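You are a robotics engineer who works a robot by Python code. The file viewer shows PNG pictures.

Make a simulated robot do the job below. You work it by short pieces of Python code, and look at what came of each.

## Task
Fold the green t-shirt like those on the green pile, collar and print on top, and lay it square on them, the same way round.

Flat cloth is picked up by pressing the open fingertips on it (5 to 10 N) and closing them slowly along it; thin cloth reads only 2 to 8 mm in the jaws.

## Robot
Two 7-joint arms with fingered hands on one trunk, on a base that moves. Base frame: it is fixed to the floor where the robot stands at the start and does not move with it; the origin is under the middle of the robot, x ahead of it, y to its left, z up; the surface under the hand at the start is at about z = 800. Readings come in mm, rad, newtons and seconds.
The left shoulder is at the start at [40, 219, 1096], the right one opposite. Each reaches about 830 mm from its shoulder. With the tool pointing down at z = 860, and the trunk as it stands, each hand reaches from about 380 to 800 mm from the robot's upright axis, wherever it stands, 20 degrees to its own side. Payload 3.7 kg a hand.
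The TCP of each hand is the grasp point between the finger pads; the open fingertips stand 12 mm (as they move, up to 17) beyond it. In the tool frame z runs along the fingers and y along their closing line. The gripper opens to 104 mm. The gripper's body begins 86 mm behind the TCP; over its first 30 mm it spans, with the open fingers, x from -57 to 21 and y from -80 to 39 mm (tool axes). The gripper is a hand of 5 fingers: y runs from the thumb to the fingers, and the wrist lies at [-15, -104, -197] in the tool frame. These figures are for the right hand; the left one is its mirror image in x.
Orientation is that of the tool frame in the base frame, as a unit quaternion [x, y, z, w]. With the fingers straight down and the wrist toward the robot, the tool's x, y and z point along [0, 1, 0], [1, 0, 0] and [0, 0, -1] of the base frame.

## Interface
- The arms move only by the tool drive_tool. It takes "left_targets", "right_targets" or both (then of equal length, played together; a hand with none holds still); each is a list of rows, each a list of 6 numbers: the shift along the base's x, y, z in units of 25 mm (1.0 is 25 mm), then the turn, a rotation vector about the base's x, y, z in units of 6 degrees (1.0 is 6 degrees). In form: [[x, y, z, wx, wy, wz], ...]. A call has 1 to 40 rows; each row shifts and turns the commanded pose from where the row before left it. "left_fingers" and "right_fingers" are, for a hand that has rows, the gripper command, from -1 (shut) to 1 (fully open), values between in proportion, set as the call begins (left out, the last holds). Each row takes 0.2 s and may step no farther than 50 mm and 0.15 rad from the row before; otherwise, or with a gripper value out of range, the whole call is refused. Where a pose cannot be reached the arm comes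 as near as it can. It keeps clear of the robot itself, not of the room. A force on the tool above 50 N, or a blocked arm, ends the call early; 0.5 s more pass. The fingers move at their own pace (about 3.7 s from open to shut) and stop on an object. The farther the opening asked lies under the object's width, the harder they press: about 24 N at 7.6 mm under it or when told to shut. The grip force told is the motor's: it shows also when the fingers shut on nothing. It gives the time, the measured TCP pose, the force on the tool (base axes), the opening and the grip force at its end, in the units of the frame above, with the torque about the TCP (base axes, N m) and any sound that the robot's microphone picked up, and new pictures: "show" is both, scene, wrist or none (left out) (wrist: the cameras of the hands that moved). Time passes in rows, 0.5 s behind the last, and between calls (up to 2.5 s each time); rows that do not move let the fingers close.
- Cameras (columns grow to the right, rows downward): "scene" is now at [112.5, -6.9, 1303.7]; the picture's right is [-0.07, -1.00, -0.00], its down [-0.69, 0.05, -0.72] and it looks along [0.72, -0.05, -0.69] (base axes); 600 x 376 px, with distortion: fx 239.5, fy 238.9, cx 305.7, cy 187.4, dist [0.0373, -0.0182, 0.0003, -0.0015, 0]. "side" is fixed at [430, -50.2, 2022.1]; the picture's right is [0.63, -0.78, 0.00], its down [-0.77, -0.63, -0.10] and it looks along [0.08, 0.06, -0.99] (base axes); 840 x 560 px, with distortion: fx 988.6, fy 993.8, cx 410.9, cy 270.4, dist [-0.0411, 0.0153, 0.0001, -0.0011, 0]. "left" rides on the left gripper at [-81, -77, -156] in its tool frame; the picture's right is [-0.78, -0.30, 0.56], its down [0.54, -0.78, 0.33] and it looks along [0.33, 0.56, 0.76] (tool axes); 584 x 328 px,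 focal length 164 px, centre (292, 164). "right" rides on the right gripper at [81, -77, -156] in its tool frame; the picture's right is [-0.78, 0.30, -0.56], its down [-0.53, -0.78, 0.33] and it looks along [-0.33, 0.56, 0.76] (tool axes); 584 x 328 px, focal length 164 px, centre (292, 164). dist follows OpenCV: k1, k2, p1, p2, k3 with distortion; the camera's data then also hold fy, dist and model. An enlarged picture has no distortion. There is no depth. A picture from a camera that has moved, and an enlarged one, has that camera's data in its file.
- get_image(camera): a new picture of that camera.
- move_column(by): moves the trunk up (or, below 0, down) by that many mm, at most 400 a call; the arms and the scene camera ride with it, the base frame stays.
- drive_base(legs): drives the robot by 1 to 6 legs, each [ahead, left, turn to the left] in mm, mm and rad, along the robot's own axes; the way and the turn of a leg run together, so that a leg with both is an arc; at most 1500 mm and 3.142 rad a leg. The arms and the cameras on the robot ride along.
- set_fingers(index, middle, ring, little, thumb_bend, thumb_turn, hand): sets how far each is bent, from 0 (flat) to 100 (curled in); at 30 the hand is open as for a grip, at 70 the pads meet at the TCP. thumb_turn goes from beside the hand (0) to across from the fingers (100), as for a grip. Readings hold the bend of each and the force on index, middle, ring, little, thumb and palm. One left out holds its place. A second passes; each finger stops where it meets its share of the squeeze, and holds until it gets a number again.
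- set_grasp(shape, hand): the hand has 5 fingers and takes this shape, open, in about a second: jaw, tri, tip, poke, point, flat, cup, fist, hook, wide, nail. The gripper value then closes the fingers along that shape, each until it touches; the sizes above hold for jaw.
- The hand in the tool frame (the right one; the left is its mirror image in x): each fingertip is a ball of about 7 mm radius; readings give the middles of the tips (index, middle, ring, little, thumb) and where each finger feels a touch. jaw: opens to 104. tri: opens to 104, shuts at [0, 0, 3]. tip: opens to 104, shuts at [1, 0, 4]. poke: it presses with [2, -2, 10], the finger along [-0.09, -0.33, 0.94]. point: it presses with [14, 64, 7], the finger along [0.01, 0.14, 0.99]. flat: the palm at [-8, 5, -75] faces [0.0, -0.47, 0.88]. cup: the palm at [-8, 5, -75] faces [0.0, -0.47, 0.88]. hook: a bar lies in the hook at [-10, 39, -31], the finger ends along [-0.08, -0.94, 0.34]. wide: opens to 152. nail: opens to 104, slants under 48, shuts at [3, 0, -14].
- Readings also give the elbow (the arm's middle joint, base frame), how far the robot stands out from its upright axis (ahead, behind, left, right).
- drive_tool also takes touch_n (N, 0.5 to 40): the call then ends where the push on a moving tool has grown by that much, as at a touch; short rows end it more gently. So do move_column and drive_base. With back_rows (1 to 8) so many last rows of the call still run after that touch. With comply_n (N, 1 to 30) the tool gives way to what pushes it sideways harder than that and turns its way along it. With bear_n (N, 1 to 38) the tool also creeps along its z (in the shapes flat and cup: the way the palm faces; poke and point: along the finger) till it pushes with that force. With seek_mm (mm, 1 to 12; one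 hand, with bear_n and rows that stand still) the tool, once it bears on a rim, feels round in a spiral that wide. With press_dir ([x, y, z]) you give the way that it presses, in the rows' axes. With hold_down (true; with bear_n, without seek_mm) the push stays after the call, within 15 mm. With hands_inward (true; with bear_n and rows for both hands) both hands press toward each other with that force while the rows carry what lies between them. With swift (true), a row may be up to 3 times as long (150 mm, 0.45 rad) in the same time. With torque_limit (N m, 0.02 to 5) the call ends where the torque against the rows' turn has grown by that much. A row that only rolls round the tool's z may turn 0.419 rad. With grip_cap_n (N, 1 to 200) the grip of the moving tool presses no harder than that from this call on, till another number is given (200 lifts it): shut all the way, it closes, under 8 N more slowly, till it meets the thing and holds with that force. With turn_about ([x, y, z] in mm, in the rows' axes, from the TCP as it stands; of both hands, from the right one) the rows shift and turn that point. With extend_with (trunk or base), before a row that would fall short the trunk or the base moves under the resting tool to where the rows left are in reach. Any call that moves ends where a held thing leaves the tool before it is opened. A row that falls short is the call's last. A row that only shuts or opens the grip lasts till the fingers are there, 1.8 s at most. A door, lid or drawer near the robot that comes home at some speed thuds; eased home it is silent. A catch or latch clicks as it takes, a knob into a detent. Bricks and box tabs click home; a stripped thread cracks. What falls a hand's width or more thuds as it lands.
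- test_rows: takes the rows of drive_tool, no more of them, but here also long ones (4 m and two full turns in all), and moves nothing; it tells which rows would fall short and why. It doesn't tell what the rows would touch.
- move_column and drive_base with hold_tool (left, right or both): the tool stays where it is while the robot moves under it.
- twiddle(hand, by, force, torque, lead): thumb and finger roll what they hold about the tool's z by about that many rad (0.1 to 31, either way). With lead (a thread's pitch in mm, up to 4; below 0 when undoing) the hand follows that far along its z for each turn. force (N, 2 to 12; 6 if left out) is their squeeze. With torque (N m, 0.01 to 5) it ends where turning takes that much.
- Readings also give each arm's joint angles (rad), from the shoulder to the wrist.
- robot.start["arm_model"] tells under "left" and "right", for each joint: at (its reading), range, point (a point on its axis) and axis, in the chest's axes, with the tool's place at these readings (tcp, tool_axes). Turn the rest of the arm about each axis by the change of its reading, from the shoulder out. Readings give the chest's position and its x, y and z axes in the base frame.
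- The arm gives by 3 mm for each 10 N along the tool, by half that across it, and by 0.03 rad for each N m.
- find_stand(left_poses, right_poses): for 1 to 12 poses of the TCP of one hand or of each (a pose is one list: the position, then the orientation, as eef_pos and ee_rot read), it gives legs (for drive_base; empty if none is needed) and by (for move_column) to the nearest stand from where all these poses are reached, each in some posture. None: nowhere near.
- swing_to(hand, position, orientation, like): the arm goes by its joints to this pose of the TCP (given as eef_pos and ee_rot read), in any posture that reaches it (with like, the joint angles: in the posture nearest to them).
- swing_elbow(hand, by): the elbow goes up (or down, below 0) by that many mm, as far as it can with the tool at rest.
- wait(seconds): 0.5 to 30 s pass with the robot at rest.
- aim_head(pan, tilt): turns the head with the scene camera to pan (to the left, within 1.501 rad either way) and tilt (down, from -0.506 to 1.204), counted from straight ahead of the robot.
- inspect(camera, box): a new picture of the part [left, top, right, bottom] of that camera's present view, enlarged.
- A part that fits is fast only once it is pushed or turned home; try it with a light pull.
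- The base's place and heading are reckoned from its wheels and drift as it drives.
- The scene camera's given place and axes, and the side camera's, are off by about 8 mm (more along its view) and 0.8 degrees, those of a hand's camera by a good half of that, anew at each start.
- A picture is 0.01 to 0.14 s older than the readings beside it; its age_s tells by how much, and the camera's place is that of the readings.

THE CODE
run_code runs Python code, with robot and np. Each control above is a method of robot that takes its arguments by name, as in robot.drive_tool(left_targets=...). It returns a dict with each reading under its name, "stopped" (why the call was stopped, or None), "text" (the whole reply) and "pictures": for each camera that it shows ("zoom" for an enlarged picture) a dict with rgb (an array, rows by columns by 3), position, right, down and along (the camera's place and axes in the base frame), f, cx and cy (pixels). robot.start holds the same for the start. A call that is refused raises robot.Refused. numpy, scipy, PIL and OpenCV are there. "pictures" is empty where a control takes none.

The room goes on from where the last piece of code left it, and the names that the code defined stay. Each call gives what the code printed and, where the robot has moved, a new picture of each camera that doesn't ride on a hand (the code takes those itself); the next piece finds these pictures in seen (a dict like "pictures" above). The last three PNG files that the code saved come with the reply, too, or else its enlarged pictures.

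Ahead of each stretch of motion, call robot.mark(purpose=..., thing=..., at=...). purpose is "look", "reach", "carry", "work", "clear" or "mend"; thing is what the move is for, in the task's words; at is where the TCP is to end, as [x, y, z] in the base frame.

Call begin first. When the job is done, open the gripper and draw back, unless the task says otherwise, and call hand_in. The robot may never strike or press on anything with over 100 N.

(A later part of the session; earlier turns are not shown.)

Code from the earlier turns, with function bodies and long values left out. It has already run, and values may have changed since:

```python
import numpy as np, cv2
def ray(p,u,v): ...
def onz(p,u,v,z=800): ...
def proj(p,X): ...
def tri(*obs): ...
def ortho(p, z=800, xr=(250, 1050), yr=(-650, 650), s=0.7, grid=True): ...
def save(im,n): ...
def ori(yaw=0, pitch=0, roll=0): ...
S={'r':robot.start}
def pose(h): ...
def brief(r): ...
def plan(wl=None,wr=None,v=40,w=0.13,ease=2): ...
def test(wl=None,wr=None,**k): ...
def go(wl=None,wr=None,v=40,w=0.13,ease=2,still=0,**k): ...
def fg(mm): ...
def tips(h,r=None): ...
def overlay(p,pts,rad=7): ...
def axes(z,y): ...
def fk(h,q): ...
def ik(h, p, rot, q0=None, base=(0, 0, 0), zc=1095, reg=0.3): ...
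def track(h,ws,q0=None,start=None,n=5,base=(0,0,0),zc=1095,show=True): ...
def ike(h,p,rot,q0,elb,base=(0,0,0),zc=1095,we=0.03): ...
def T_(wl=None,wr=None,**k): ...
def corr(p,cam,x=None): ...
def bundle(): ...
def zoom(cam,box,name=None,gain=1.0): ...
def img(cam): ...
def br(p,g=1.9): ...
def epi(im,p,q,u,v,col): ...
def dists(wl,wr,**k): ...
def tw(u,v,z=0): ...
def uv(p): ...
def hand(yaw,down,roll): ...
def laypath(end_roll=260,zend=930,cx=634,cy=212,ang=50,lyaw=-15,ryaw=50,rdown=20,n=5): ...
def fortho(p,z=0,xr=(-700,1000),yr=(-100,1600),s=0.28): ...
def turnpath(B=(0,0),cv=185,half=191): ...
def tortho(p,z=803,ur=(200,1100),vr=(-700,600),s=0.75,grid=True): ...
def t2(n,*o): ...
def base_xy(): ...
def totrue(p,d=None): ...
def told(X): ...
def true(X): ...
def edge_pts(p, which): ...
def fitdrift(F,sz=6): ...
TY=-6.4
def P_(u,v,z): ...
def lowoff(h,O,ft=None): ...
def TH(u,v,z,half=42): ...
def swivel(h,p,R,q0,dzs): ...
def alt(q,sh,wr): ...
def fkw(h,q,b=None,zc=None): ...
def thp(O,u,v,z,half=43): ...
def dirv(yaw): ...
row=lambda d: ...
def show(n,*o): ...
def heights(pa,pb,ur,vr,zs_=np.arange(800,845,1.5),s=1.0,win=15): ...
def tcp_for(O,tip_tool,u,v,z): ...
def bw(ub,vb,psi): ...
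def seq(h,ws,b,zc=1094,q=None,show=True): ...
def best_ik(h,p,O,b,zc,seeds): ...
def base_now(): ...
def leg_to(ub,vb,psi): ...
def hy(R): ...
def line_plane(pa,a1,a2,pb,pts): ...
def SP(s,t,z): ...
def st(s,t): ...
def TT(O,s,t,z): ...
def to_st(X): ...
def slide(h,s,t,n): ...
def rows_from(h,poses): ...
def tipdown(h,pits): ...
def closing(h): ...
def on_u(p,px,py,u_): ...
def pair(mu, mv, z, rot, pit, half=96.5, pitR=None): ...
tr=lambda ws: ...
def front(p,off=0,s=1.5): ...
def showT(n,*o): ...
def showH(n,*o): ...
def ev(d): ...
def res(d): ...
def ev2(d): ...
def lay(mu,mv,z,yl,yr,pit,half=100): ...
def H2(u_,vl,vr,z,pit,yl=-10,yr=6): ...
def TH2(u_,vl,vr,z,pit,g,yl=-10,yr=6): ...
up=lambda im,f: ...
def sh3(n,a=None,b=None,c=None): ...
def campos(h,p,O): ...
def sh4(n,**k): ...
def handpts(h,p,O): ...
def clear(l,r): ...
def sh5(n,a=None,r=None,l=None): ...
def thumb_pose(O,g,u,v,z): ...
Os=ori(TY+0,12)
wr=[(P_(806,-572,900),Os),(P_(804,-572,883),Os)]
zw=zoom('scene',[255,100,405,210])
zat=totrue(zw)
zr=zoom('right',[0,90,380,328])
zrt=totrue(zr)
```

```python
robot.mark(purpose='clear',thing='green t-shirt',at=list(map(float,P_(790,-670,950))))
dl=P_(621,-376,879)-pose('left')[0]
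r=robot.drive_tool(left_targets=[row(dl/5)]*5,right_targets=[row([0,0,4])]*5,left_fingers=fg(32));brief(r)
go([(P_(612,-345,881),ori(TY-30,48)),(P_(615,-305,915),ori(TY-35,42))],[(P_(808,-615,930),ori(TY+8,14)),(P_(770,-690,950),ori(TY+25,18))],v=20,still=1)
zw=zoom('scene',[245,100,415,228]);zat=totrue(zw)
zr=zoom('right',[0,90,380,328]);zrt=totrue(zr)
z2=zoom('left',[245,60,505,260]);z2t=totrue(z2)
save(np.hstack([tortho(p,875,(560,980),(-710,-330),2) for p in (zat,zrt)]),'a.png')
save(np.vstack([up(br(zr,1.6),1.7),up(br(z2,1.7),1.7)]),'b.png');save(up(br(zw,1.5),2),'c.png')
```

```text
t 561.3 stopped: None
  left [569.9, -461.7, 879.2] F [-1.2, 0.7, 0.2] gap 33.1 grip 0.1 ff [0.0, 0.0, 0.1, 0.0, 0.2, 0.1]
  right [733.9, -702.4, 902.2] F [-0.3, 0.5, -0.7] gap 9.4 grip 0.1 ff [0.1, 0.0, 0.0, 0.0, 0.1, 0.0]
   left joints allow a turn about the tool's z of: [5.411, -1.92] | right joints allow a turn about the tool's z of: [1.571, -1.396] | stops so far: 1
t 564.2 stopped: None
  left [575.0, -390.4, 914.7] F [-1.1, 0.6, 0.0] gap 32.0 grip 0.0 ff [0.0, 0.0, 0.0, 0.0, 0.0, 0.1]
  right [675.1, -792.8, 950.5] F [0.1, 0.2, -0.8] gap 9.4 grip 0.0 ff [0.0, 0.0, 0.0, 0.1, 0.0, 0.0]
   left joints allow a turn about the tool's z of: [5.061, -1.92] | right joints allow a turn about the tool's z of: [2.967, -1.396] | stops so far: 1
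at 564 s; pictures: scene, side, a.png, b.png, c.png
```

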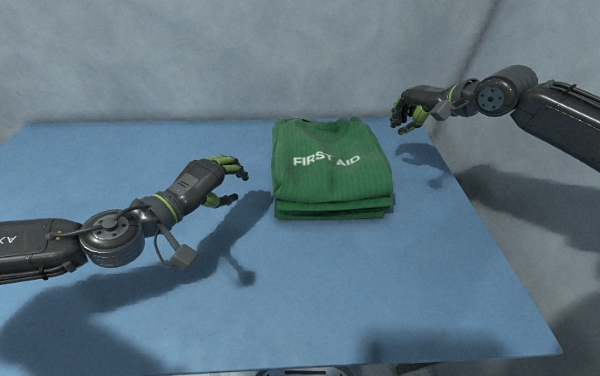

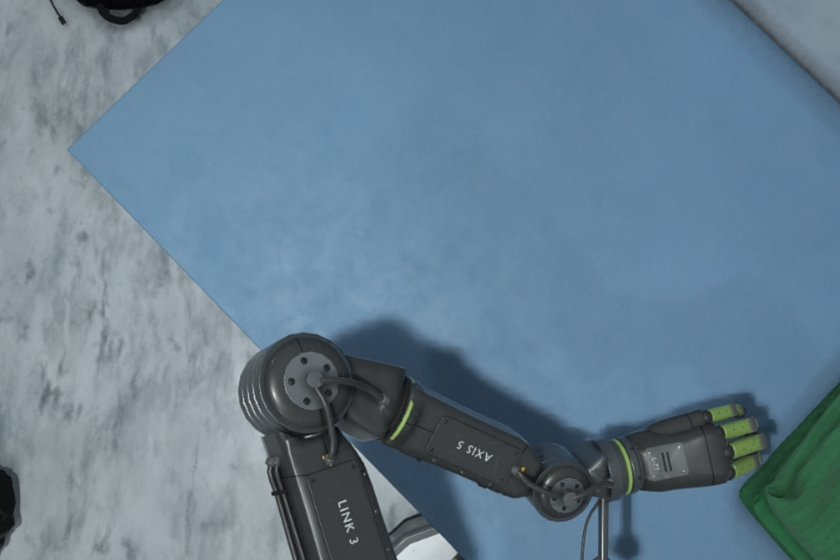

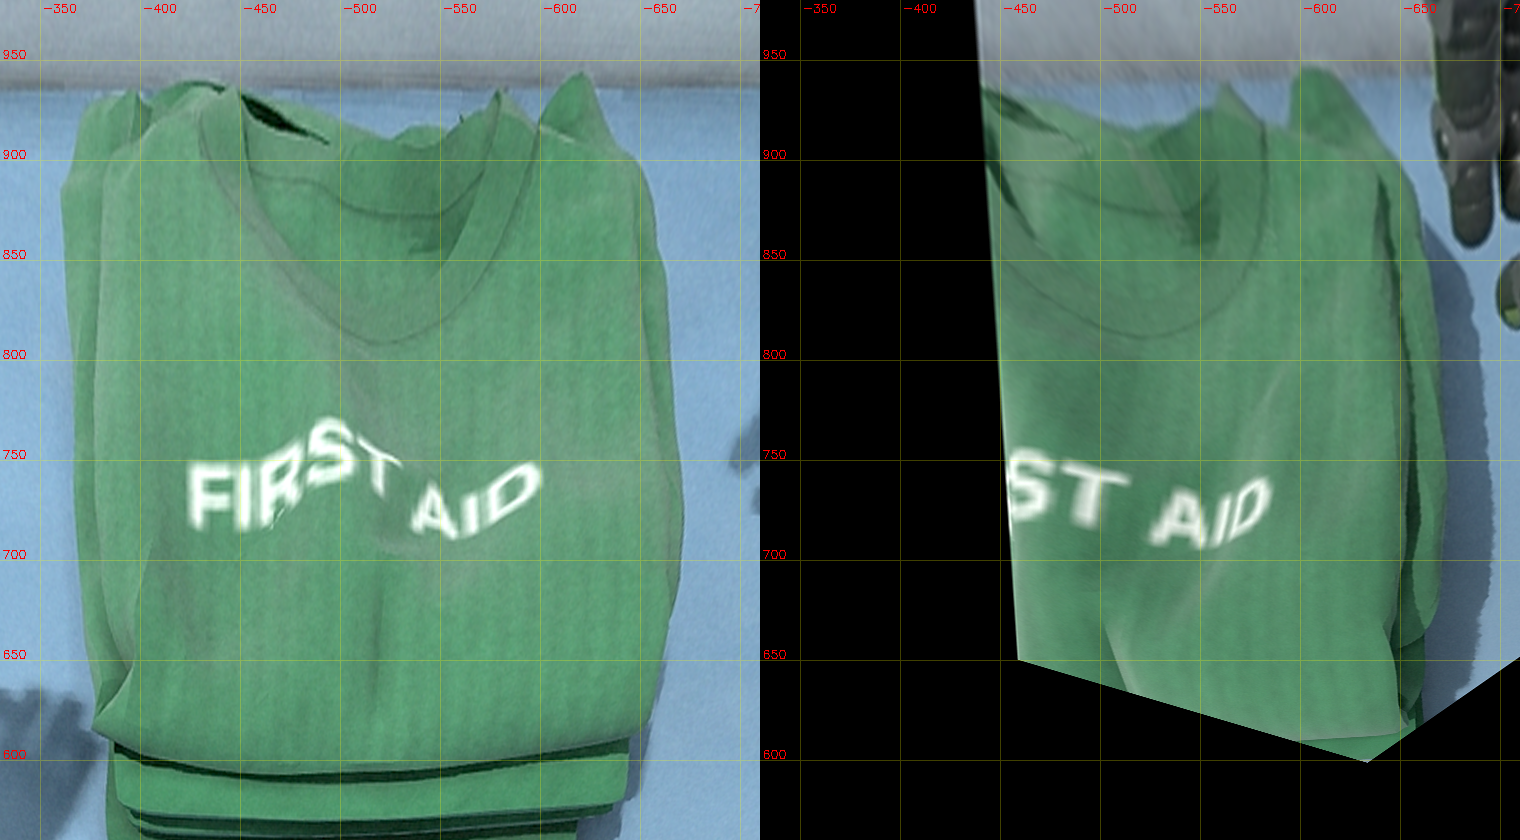

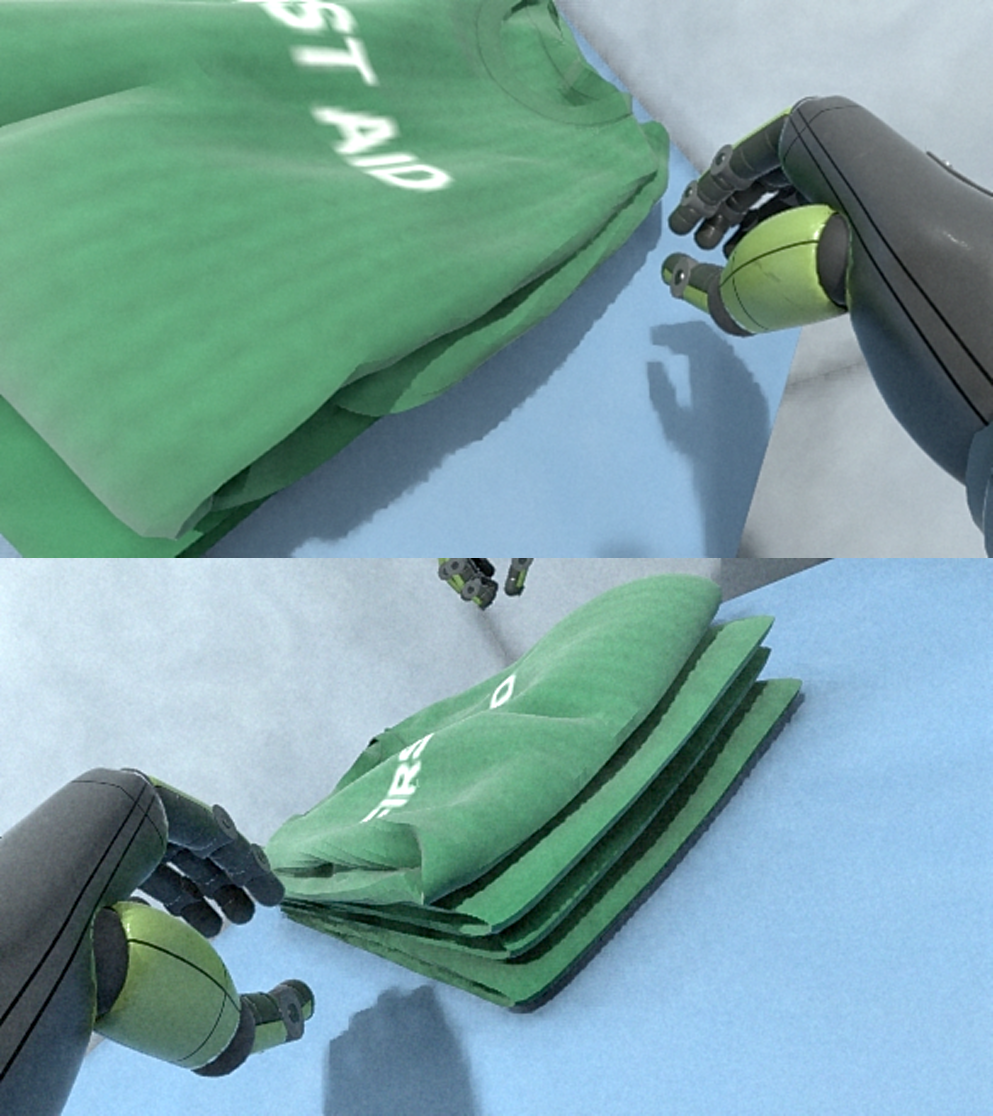

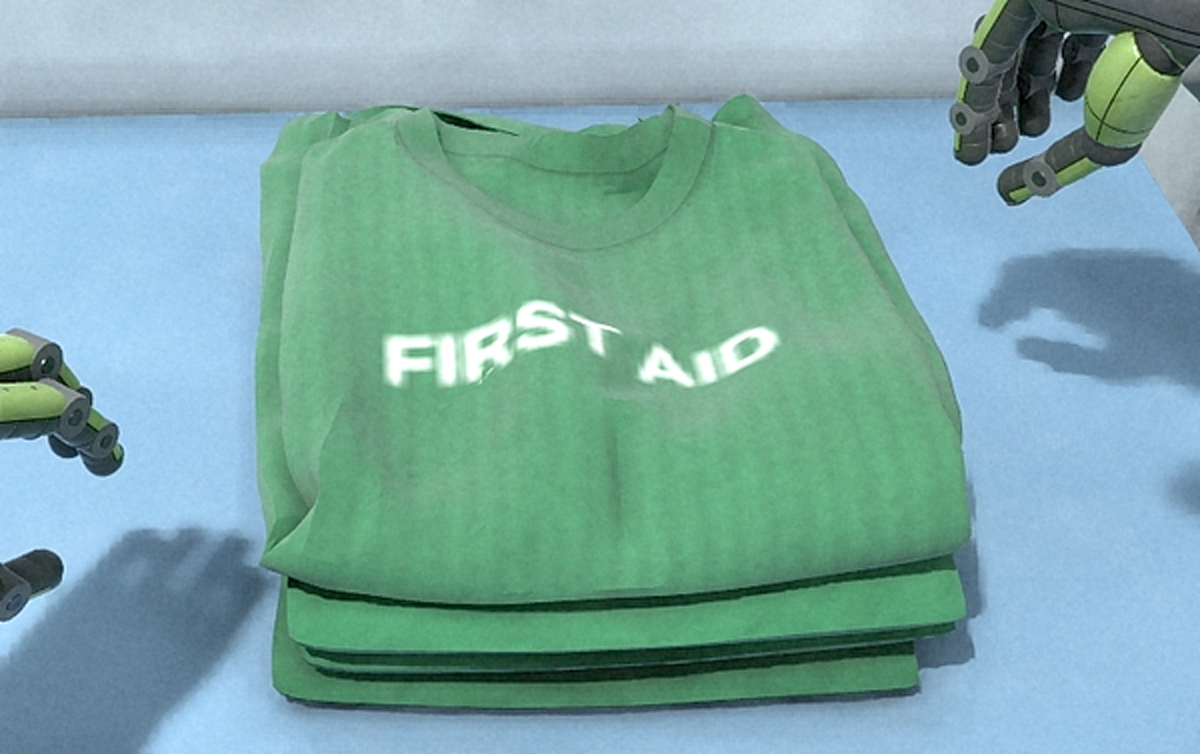

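```python
print(S['r']['right_elbow'] if 'right_elbow' in S['r'] else [k for k in S['r'] if 'elbow' in k])
print(uv(true(S['r']['right_elbow'])),uv(true(S['r']['left_elbow'])))
# edge positions from two views
sh5('R lower bulge',(961,430),(470,410/1.7*2),None)
OL=ori(TY-6,4);OR=ori(TY+3,4)
wl=[(P_(740,-305,935),ori(TY-20,22)),(P_(838,-325,900),OL),(P_(842,-338,868),OL),(P_(842,-364,868),OL)]
wr=[(P_(755,-700,935),ori(TY+15,12)),(P_(742,-702,900),OR),(P_(740,-696,868),OR),(P_(740,-666,868),OR)]
t=T_(wl,wr)
b=bw(*base_now())
for h,w in (('left',wl),('right',wr)): q,o=seq(h,[tuple(np.round(uv(true(p))).tolist())+(O,) for p,O in w],b)
print([clear(a,c) for a,c in zip(wl,wr)])
zr=zoom('right',[100,150,260,300]);zrt=totrue(zr);save(up(br(zr,1.7),2),'a.png')
z2=zoom('left',[290,170,400,240]);z2t=totrue(z2);save(up(br(z2,1.7),2),'b.png')
```

```text
[248.0, -951.1, 1091.0]
[ 368.77 -905.47 1091.  ] [ 334.87   72.38 1099.3 ]
R lower bulge [ 667.2 -663.   885.4] [2. 2.]
11 11 every row is in reach
   l (740.0, -305.0, 935.0) [ 2.15  0.67 -2.42  1.89  0.5  -0.53  1.73] e 0 elb [ 424.  -34. 1224.]
   l (838.0, -325.0, 900.0) [ 1.94  0.28 -2.36  1.15  1.62 -0.61  0.92] e 0 elb [ 491. -151. 1193.]
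   l (842.0, -338.0, 868.0) [ 1.87  0.23 -2.38  1.09  1.59 -0.57  0.98] e 0 elb [ 499. -166. 1174.]
   l (842.0, -364.0, 868.0) [ 1.86  0.17 -2.37  1.06  1.59 -0.59  1.  ] e 0 elb [ 502. -185. 1171.]
   r (755.0, -700.0, 935.0) [ 1.56  0.94 -1.52  1.59  1.21 -0.82  0.48] e 0 elb [ 369. -903. 1094.]
   r (742.0, -702.0, 900.0) [ 1.55  0.88 -1.56  1.6   1.09 -1.    0.76] e 0 elb [ 384. -891. 1091.]
   r (740.0, -696.0, 868.0) [ 1.49  0.87 -1.58  1.6   1.02 -0.96  0.82] e 0 elb [ 386. -889. 1078.]
   r (740.0, -666.0, 868.0) [ 1.5   0.81 -1.58  1.62  0.98 -1.    0.89] e 0 elb [ 399. -876. 1078.]
[(259, (np.int64(11), np.int64(11))), (193, (np.int64(11), np.int64(11))), (178, (np.int64(11), np.int64(11))), (129, (np.int64(11), np.int64(11)))]
at 564 s; pictures: scene, side, a.png, b.png
```

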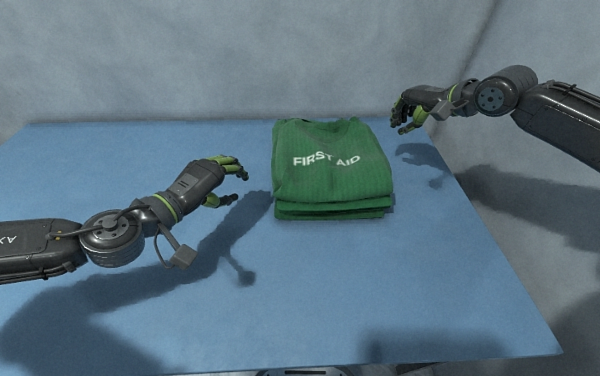

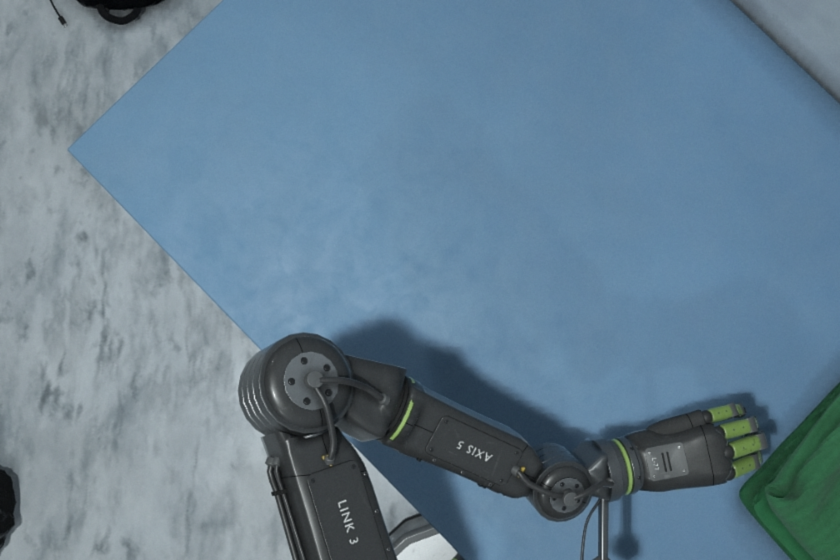

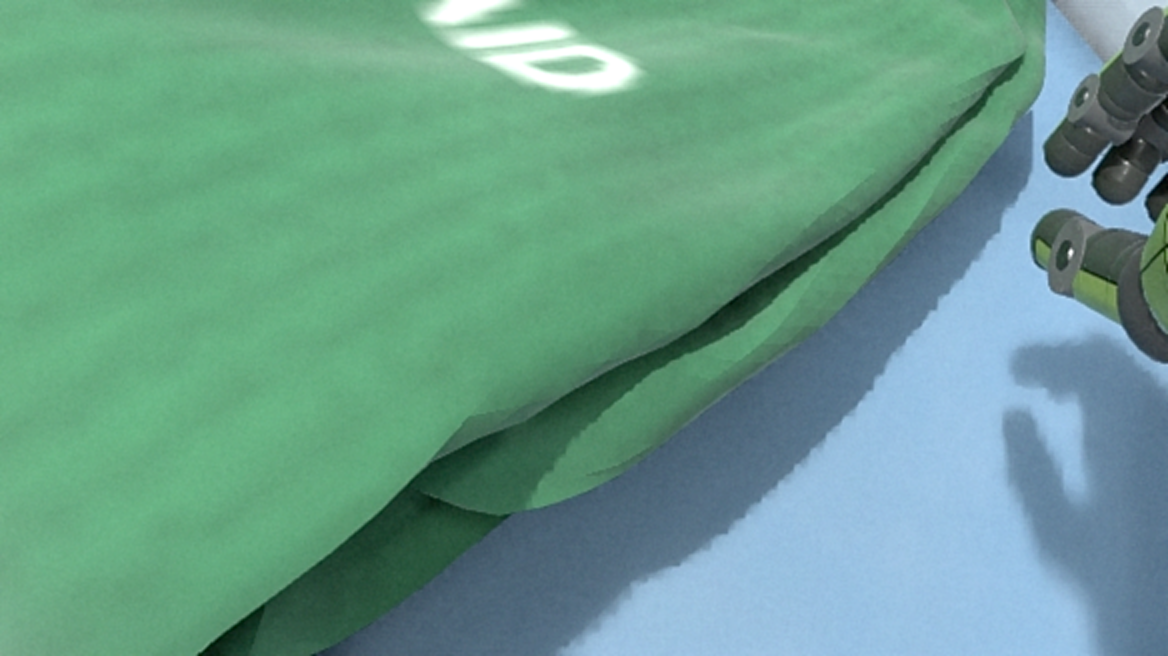

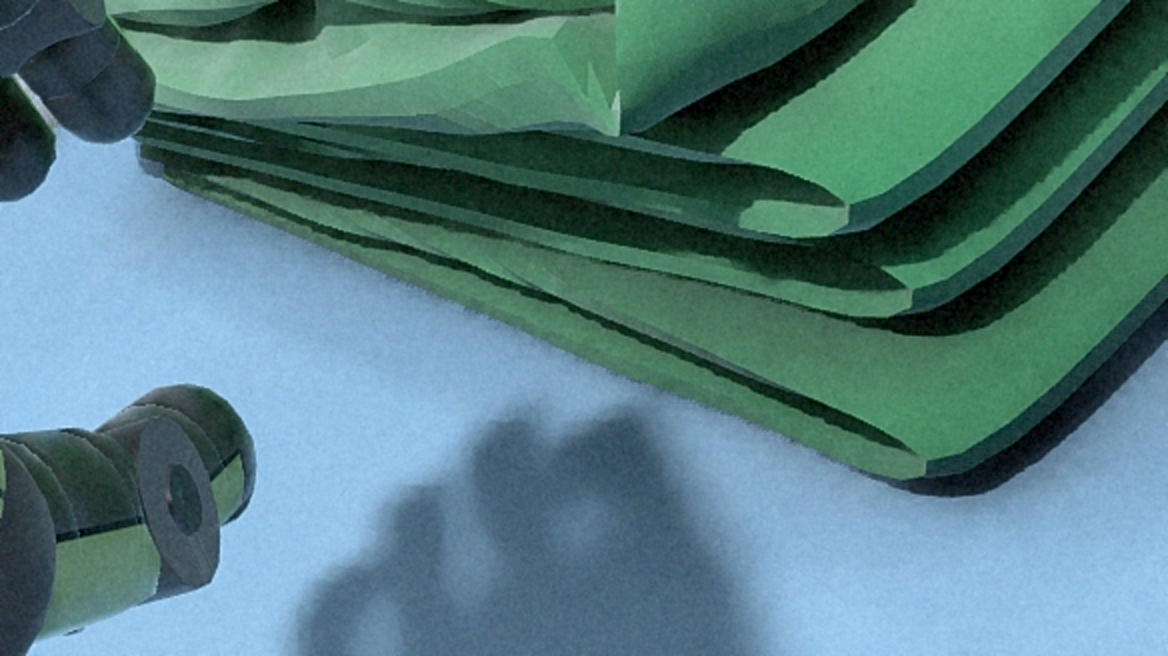

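```python
wl=[(P_(740,-305,935),ori(TY-20,22)),(P_(836,-325,902),OL),(P_(842,-338,872),OL)]
wr=[(P_(755,-700,935),ori(TY+15,12)),(P_(746,-702,902),OR),(P_(744,-697,871),OR)]
robot.mark(purpose='reach',thing='side edges of the green t-shirt',at=list(map(float,wl[-1][0])))
go(wl,wr,v=30,left_fingers=fg(64),right_fingers=fg(64))
robot.mark(purpose='work',thing='side edges of the green t-shirt, patted square',at=list(map(float,P_(842,-368,872))))
go([(P_(842,-368,872),OL)],[(P_(744,-664,871),OR)],v=6,still=1,touch_n=4)
for h in ('left','right'): print([uv(true(x)).round() for x in tips(h)])
zw=zoom('scene',[245,100,415,228]);zat=totrue(zw)
zr=zoom('right',[150,130,380,290]);zrt=totrue(zr)
z2=zoom('left',[205,130,435,290]);z2t=totrue(z2)
save(tortho(zat,875,(560,980),(-710,-330),2),'a.png')
save(np.vstack([up(br(zr,1.7),1.7),up(br(z2,1.7),1.7)]),'b.png');save(up(br(zw,1.5),2),'c.png')
```

```text
t 567.8 stopped: None
  left [794.1, -453.6, 872.4] F [-0.2, 0.1, -0.1] gap 63.5 grip 0.0 ff [0.1, 0.1, 0.0, 0.0, 0.0, 0.0]
  right [648.5, -796.5, 870.7] F [-0.3, 0.2, -0.3] gap 63.7 grip 0.1 ff [0.1, 0.0, 0.0, 0.1, 0.1, 0.0]
   left joints allow a turn about the tool's z of: [1.047, -1.222] | right joints allow a turn about the tool's z of: [2.269, -1.745] | stops so far: 1
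t 569.8 stopped: None
  left [791.0, -484.5, 871.6] F [-0.3, 0.2, 0.1] gap 63.5 grip 0.1 ff [0.0, 0.0, 0.1, 0.1, 0.1, 0.0]
  right [652.8, -763.8, 870.8] F [-0.1, 0.0, -0.5] gap 63.7 grip 0.1 ff [0.0, 0.1, 0.0, 0.0, 0.1, 0.0]
   left joints allow a turn about the tool's z of: [1.047, -1.047] | right joints allow a turn about the tool's z of: [2.269, -1.745] | stops so far: 1
[array([ 881., -378.,  871.]), array([ 882., -361.,  870.]), array([ 884., -345.,  875.]), array([ 887., -330.,  886.]), array([ 803., -365.,  867.])]
[array([ 783., -655.,  869.]), array([ 784., -672.,  870.]), array([ 784., -689.,  873.]), array([ 788., -704.,  885.]), array([ 704., -667.,  865.])]
at 570 s; pictures: scene, side, a.png, b.png, c.png
```

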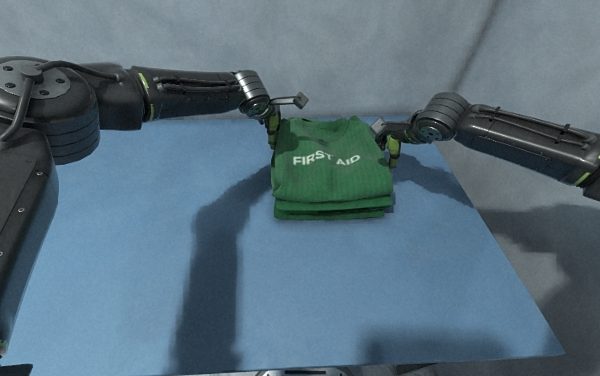

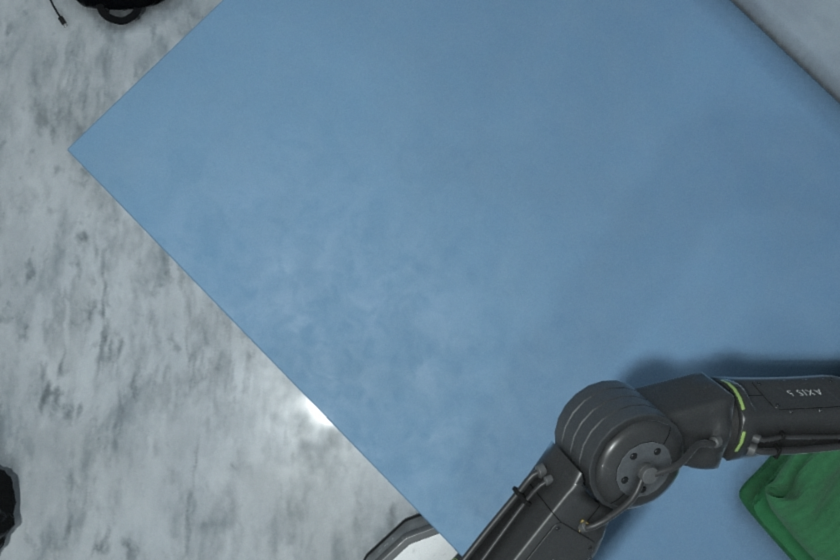

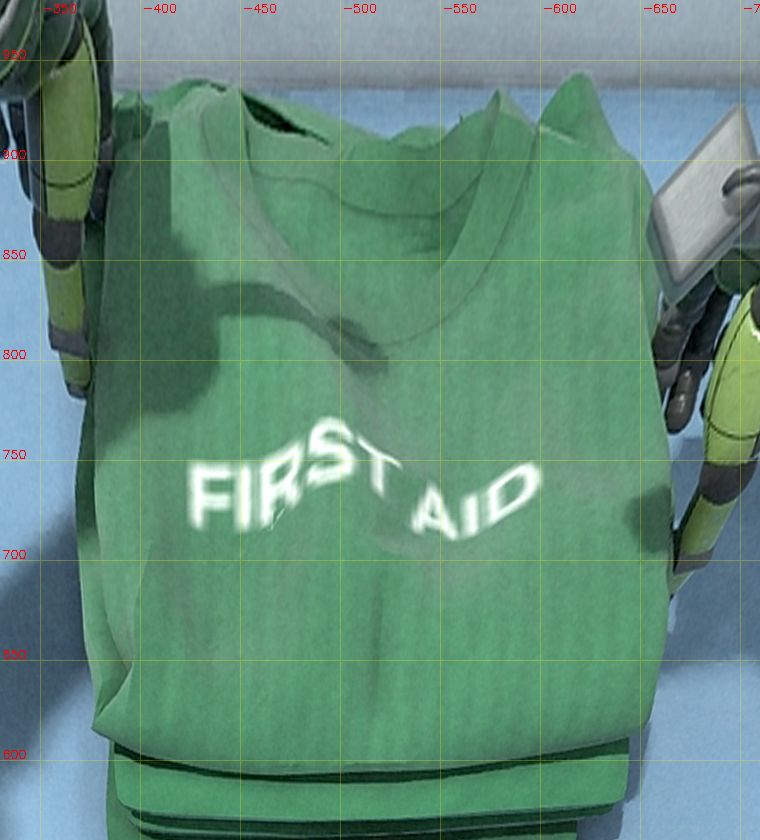

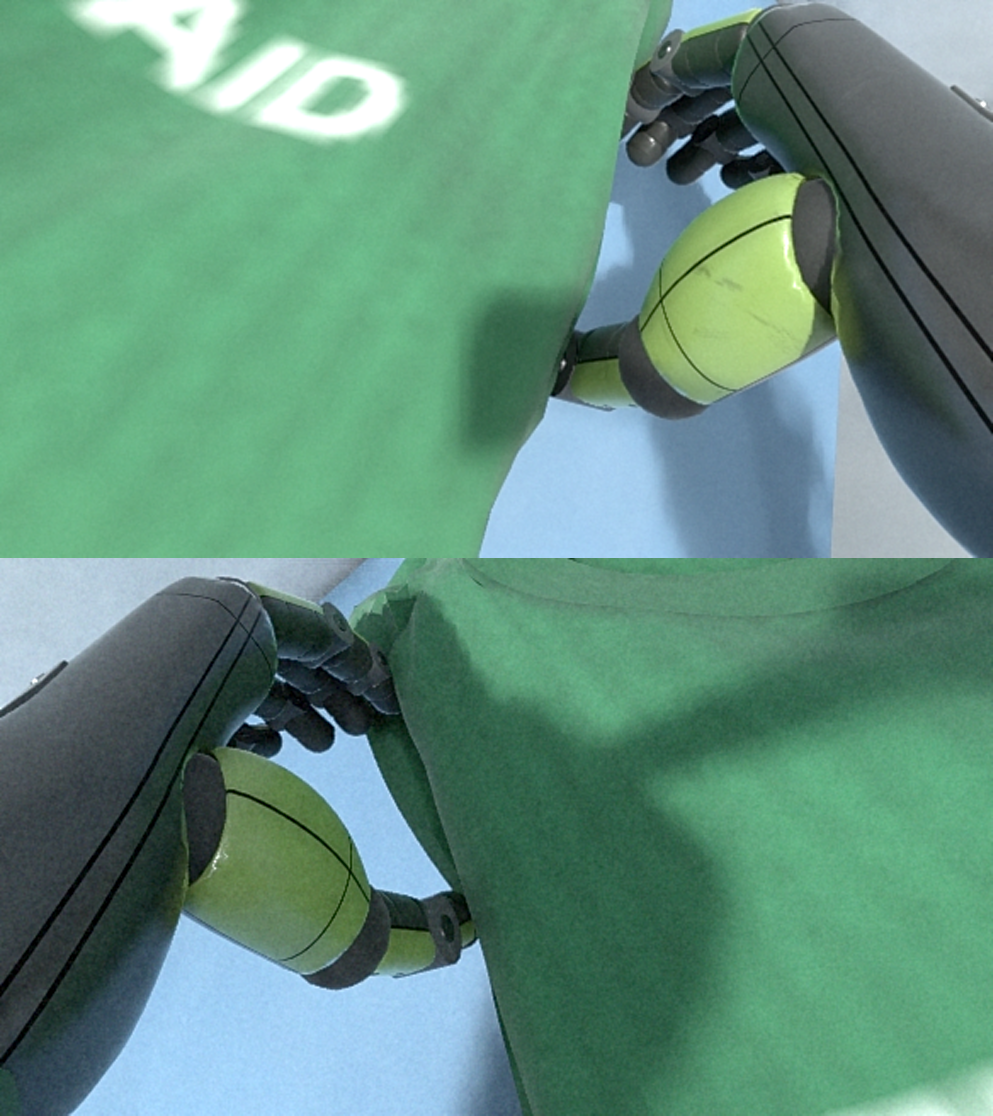

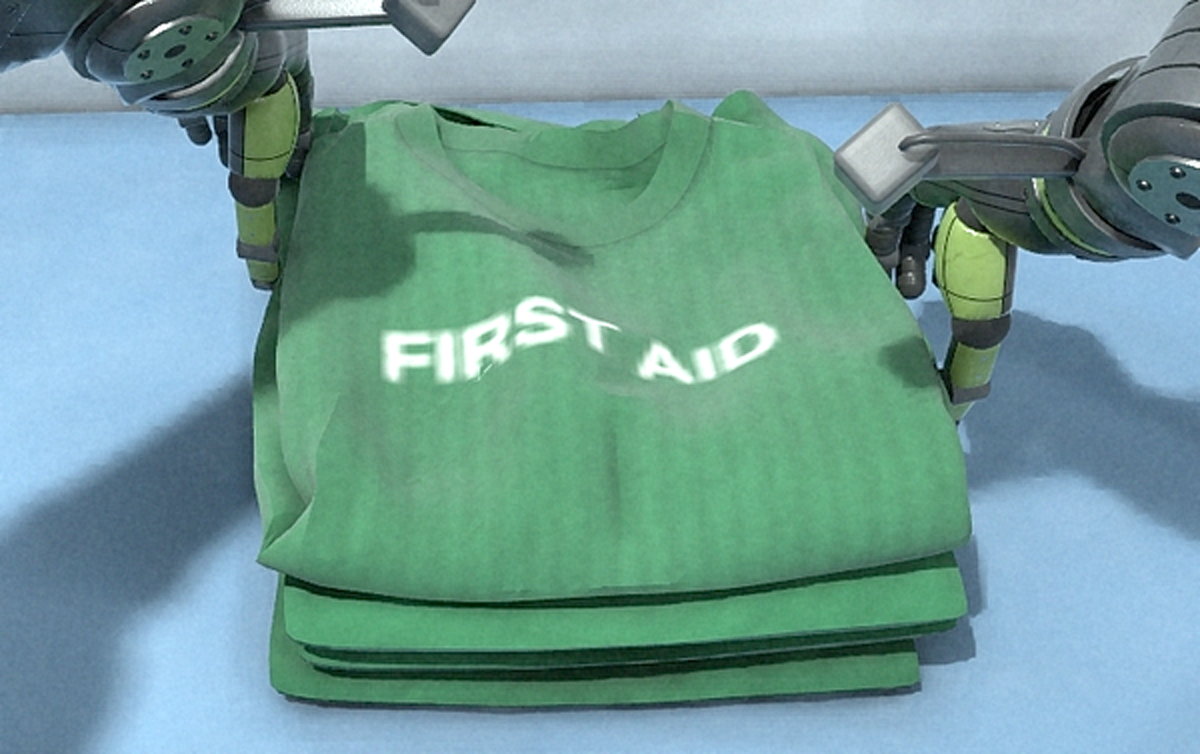

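```python
OL2=ori(TY+2,4);OR2=ori(TY-4,4)
go([(P_(842,-374,873),OL2)],[(P_(744,-657,872),OR2)],v=5,w=0.05,touch_n=3)
robot.mark(purpose='clear',thing='side edges of the green t-shirt',at=list(map(float,P_(820,-320,940))))
go([(P_(842,-345,876),OL2),(P_(832,-325,905),ori(TY-6,8)),(P_(800,-310,950),ori(TY-18,16))],[(P_(744,-688,875),OR2),(P_(746,-700,905),ori(TY+4,8)),(P_(750,-700,950),ori(TY+14,14))],v=22,still=1)
zw=zoom('scene',[245,100,415,228]);zat=totrue(zw)
zr=zoom('right',[0,90,380,328]);zrt=totrue(zr)
z2=zoom('left',[205,90,584,328]);z2t=totrue(z2)
save(np.hstack([tortho(p,875,(560,980),(-710,-330),1.7) for p in (zat,zrt,z2t)]),'a.png')
save(np.vstack([up(br(zr,1.7),1.7),up(br(z2,1.7),1.7)]),'b.png');save(up(br(zw,1.5),2),'c.png')
```

```text
t 571.3 stopped: None
  left [789.8, -489.5, 873.8] F [-0.4, 0.4, 0.7] gap 63.9 grip 0.0 ff [0.1, 0.0, 0.1, 0.0, 0.1, 0.1]
  right [654.1, -756.6, 872.1] F [-0.4, -0.4, 0.3] gap 63.9 grip 0.0 ff [0.1, 0.1, 0.1, 0.0, 0.8, 0.0]
   left joints allow a turn about the tool's z of: [1.222, -0.873] | right joints allow a turn about the tool's z of: [2.094, -1.92] | stops so far: 1
t 573.5 stopped: None
  left [757.0, -420.7, 949.9] F [-0.6, 0.4, -0.2] gap 64.2 grip 0.0 ff [0.1, 0.0, 0.0, 0.0, 0.0, 0.0]
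  right [653.9, -800.0, 949.9] F [-0.2, 0.3, -0.8] gap 62.8 grip 0.2 ff [0.0, 0.0, 0.0, 0.1, 0.0, 0.1]
   left joints allow a turn about the tool's z of: [0.175, -2.269] | right joints allow a turn about the tool's z of: [2.793, -1.745] | stops so far: 1
at 574 s; pictures: scene, side, a.png, b.png, c.png
```

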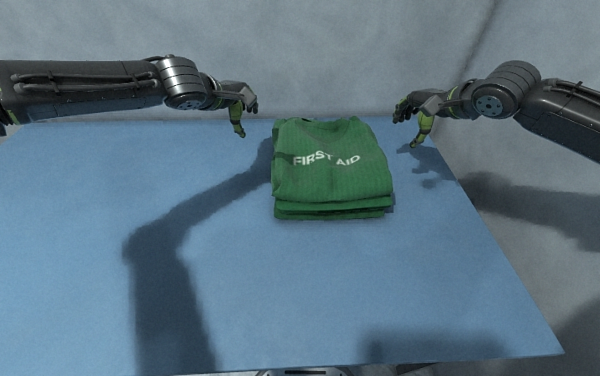

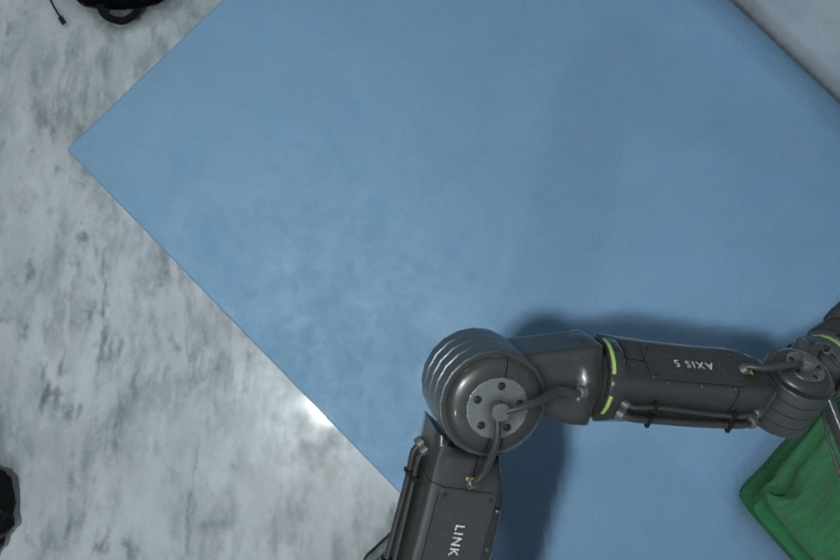

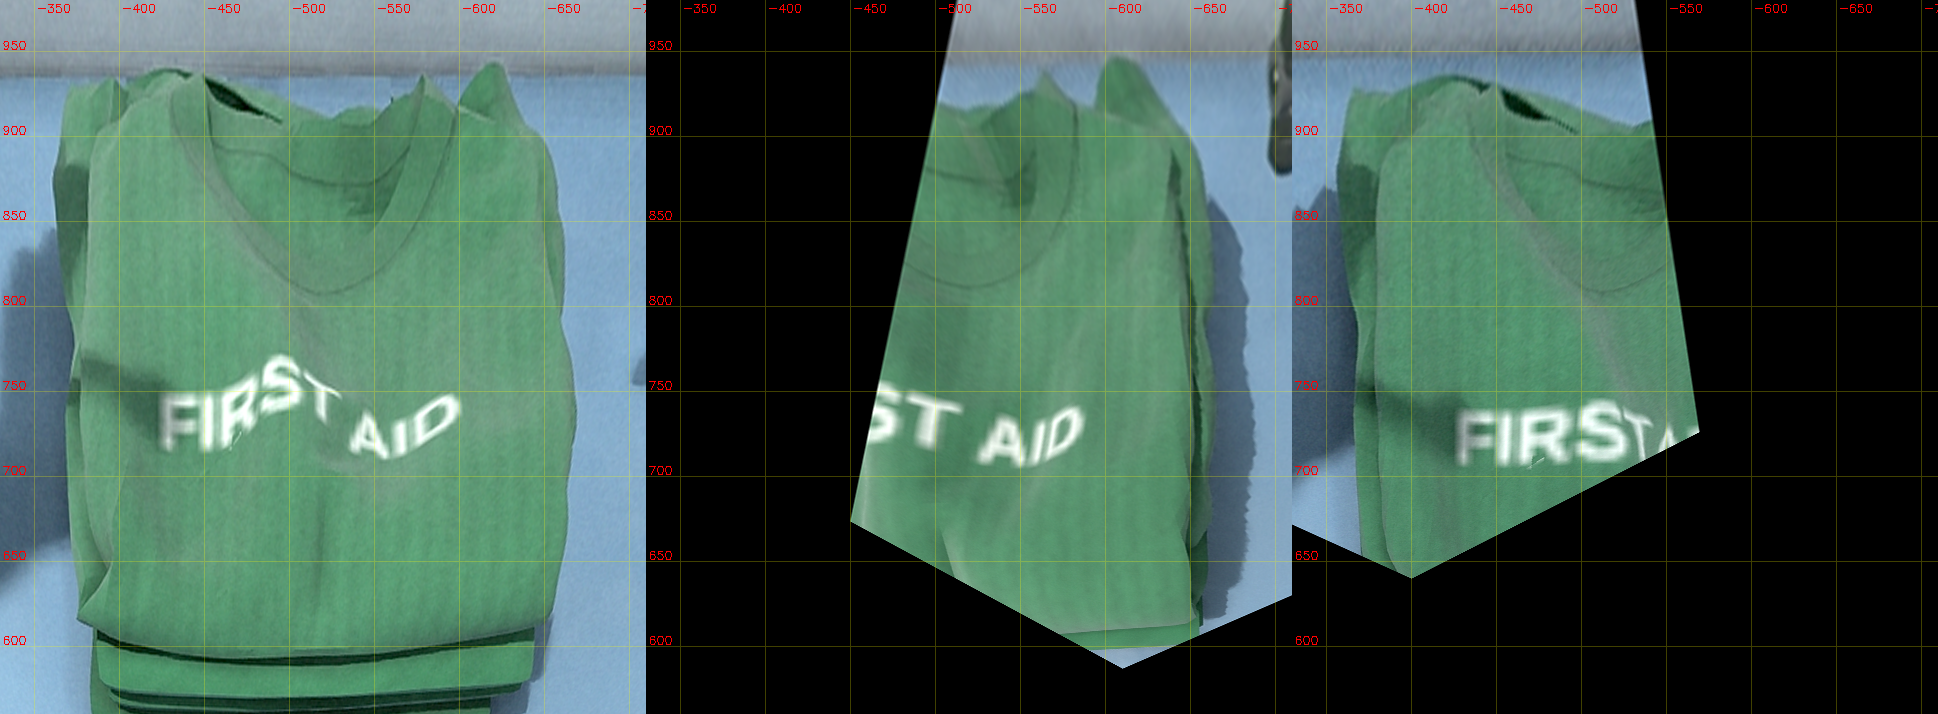

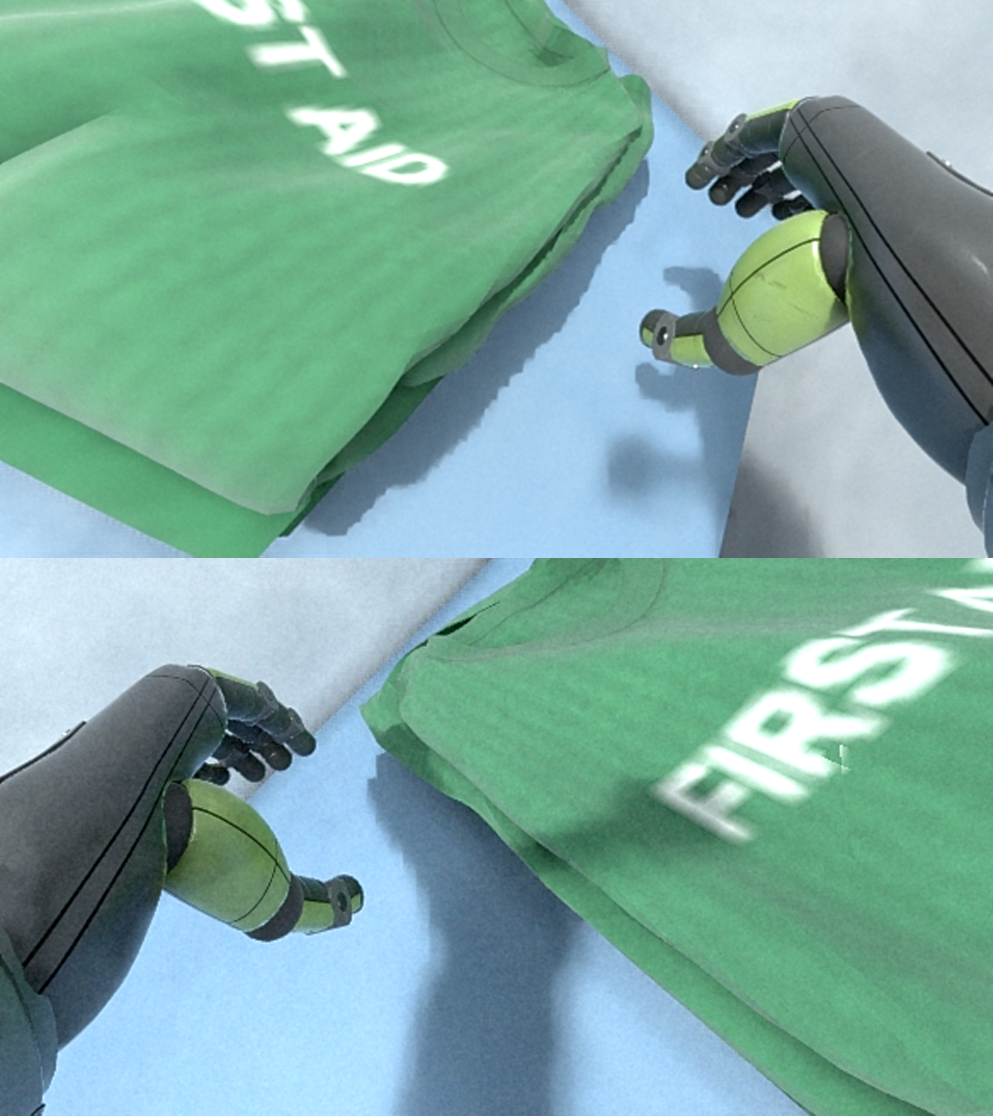

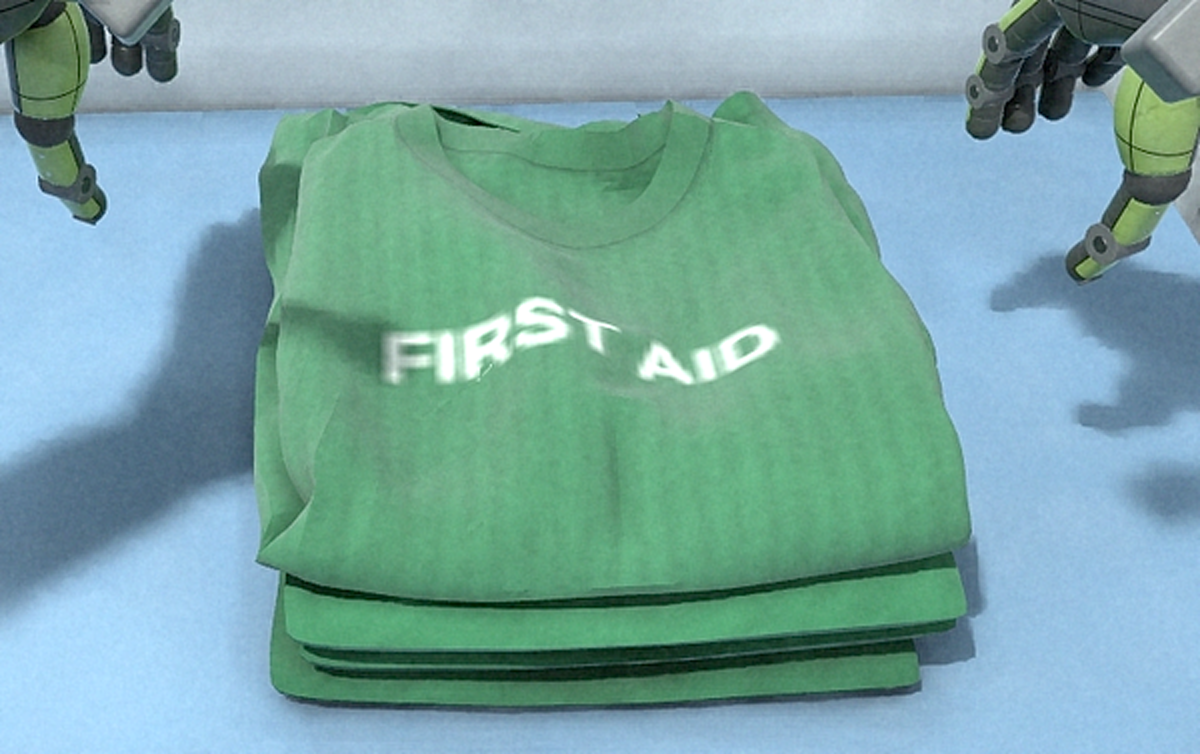

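```python
def s6(n,a=None,r=None,l=None):
    o=[]
    if a: o.append((zat,a[0]/2,a[1]/2))
    if r: o.append((zrt,r[0]/1.7,r[1]/1.7))
    if l: o.append((z2t,l[0]/1.7,(l[1]-558)/1.7))
    show(n,*o)
s6('F top left',(383,335),None,(652,797));s6('F bottom',(392,386),None,(745,835))
s6('T top left',(570,312),(305,27),(880,622));s6('T bottom',(600,352),(282,66),None);s6('T top right',(617,328),(343,75),None)
s6('A left foot',(640,376),(291,112),None);s6('D right',(778,337),(446,177),None);s6('I bottom',(701,383),(351,162),None)
s6('collar front',(580,248),(510,62),(620,622));s6('R neck',(670,101),(606,48),None);s6('hem R',(745,91),(634,75),None)
s6('near right corner',(968,540),(296,512),None);s6('L neck',(431,104),None,(437,634))
s6('left bulge',(260,175),None,(376,745));s6('far left',(282,118),None,(361,705))
zs=zoom('side',[730,420,840,560]);save(br(zs,1.5),'a.png')
zc=zoom('scene',[255,165,315,225]);zct=totrue(zc);save(up(br(zc,1.5),2),'b.png')
```

```text
F top left [ 733.7 -423.5  885.2] [1.4 1.4]
F bottom [ 706.3 -428.4  881.3] [0.1 0.1]
T top left [ 725.5 -506.9  904.3] [2.2 2.9 2.5]
T bottom [ 712.8 -516.4  893.2] [1.1 1.1]
T top right [ 730.9 -526.2  890.3] [0.6 0.6]
A left foot [ 704.1 -533.2  886.3] [0.6 0.6]
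D right [ 725.7 -594.6  889.2] [2.3 2.3]
I bottom [ 708.2 -560.9  877.6] [0.7 0.7]
collar front [ 846.5 -528.4  847.5] [ 4.9 11.9  9.6]
R neck [ 905.8 -573.1  894.1] [1.3 1.3]
hem R [ 890.9 -607.6  906.4] [0.1 0.1]
near right corner [ 617.5 -653.8  873.4] [0.8 0.8]
L neck [ 912.1 -449.   887.5] [2. 2.]
left bulge [ 902.1 -355.9  854. ] [2.4 2.4]
far left [ 936.6 -369.   867.6] [0.4 0.4]
at 574 s; pictures: a.png, b.png
```

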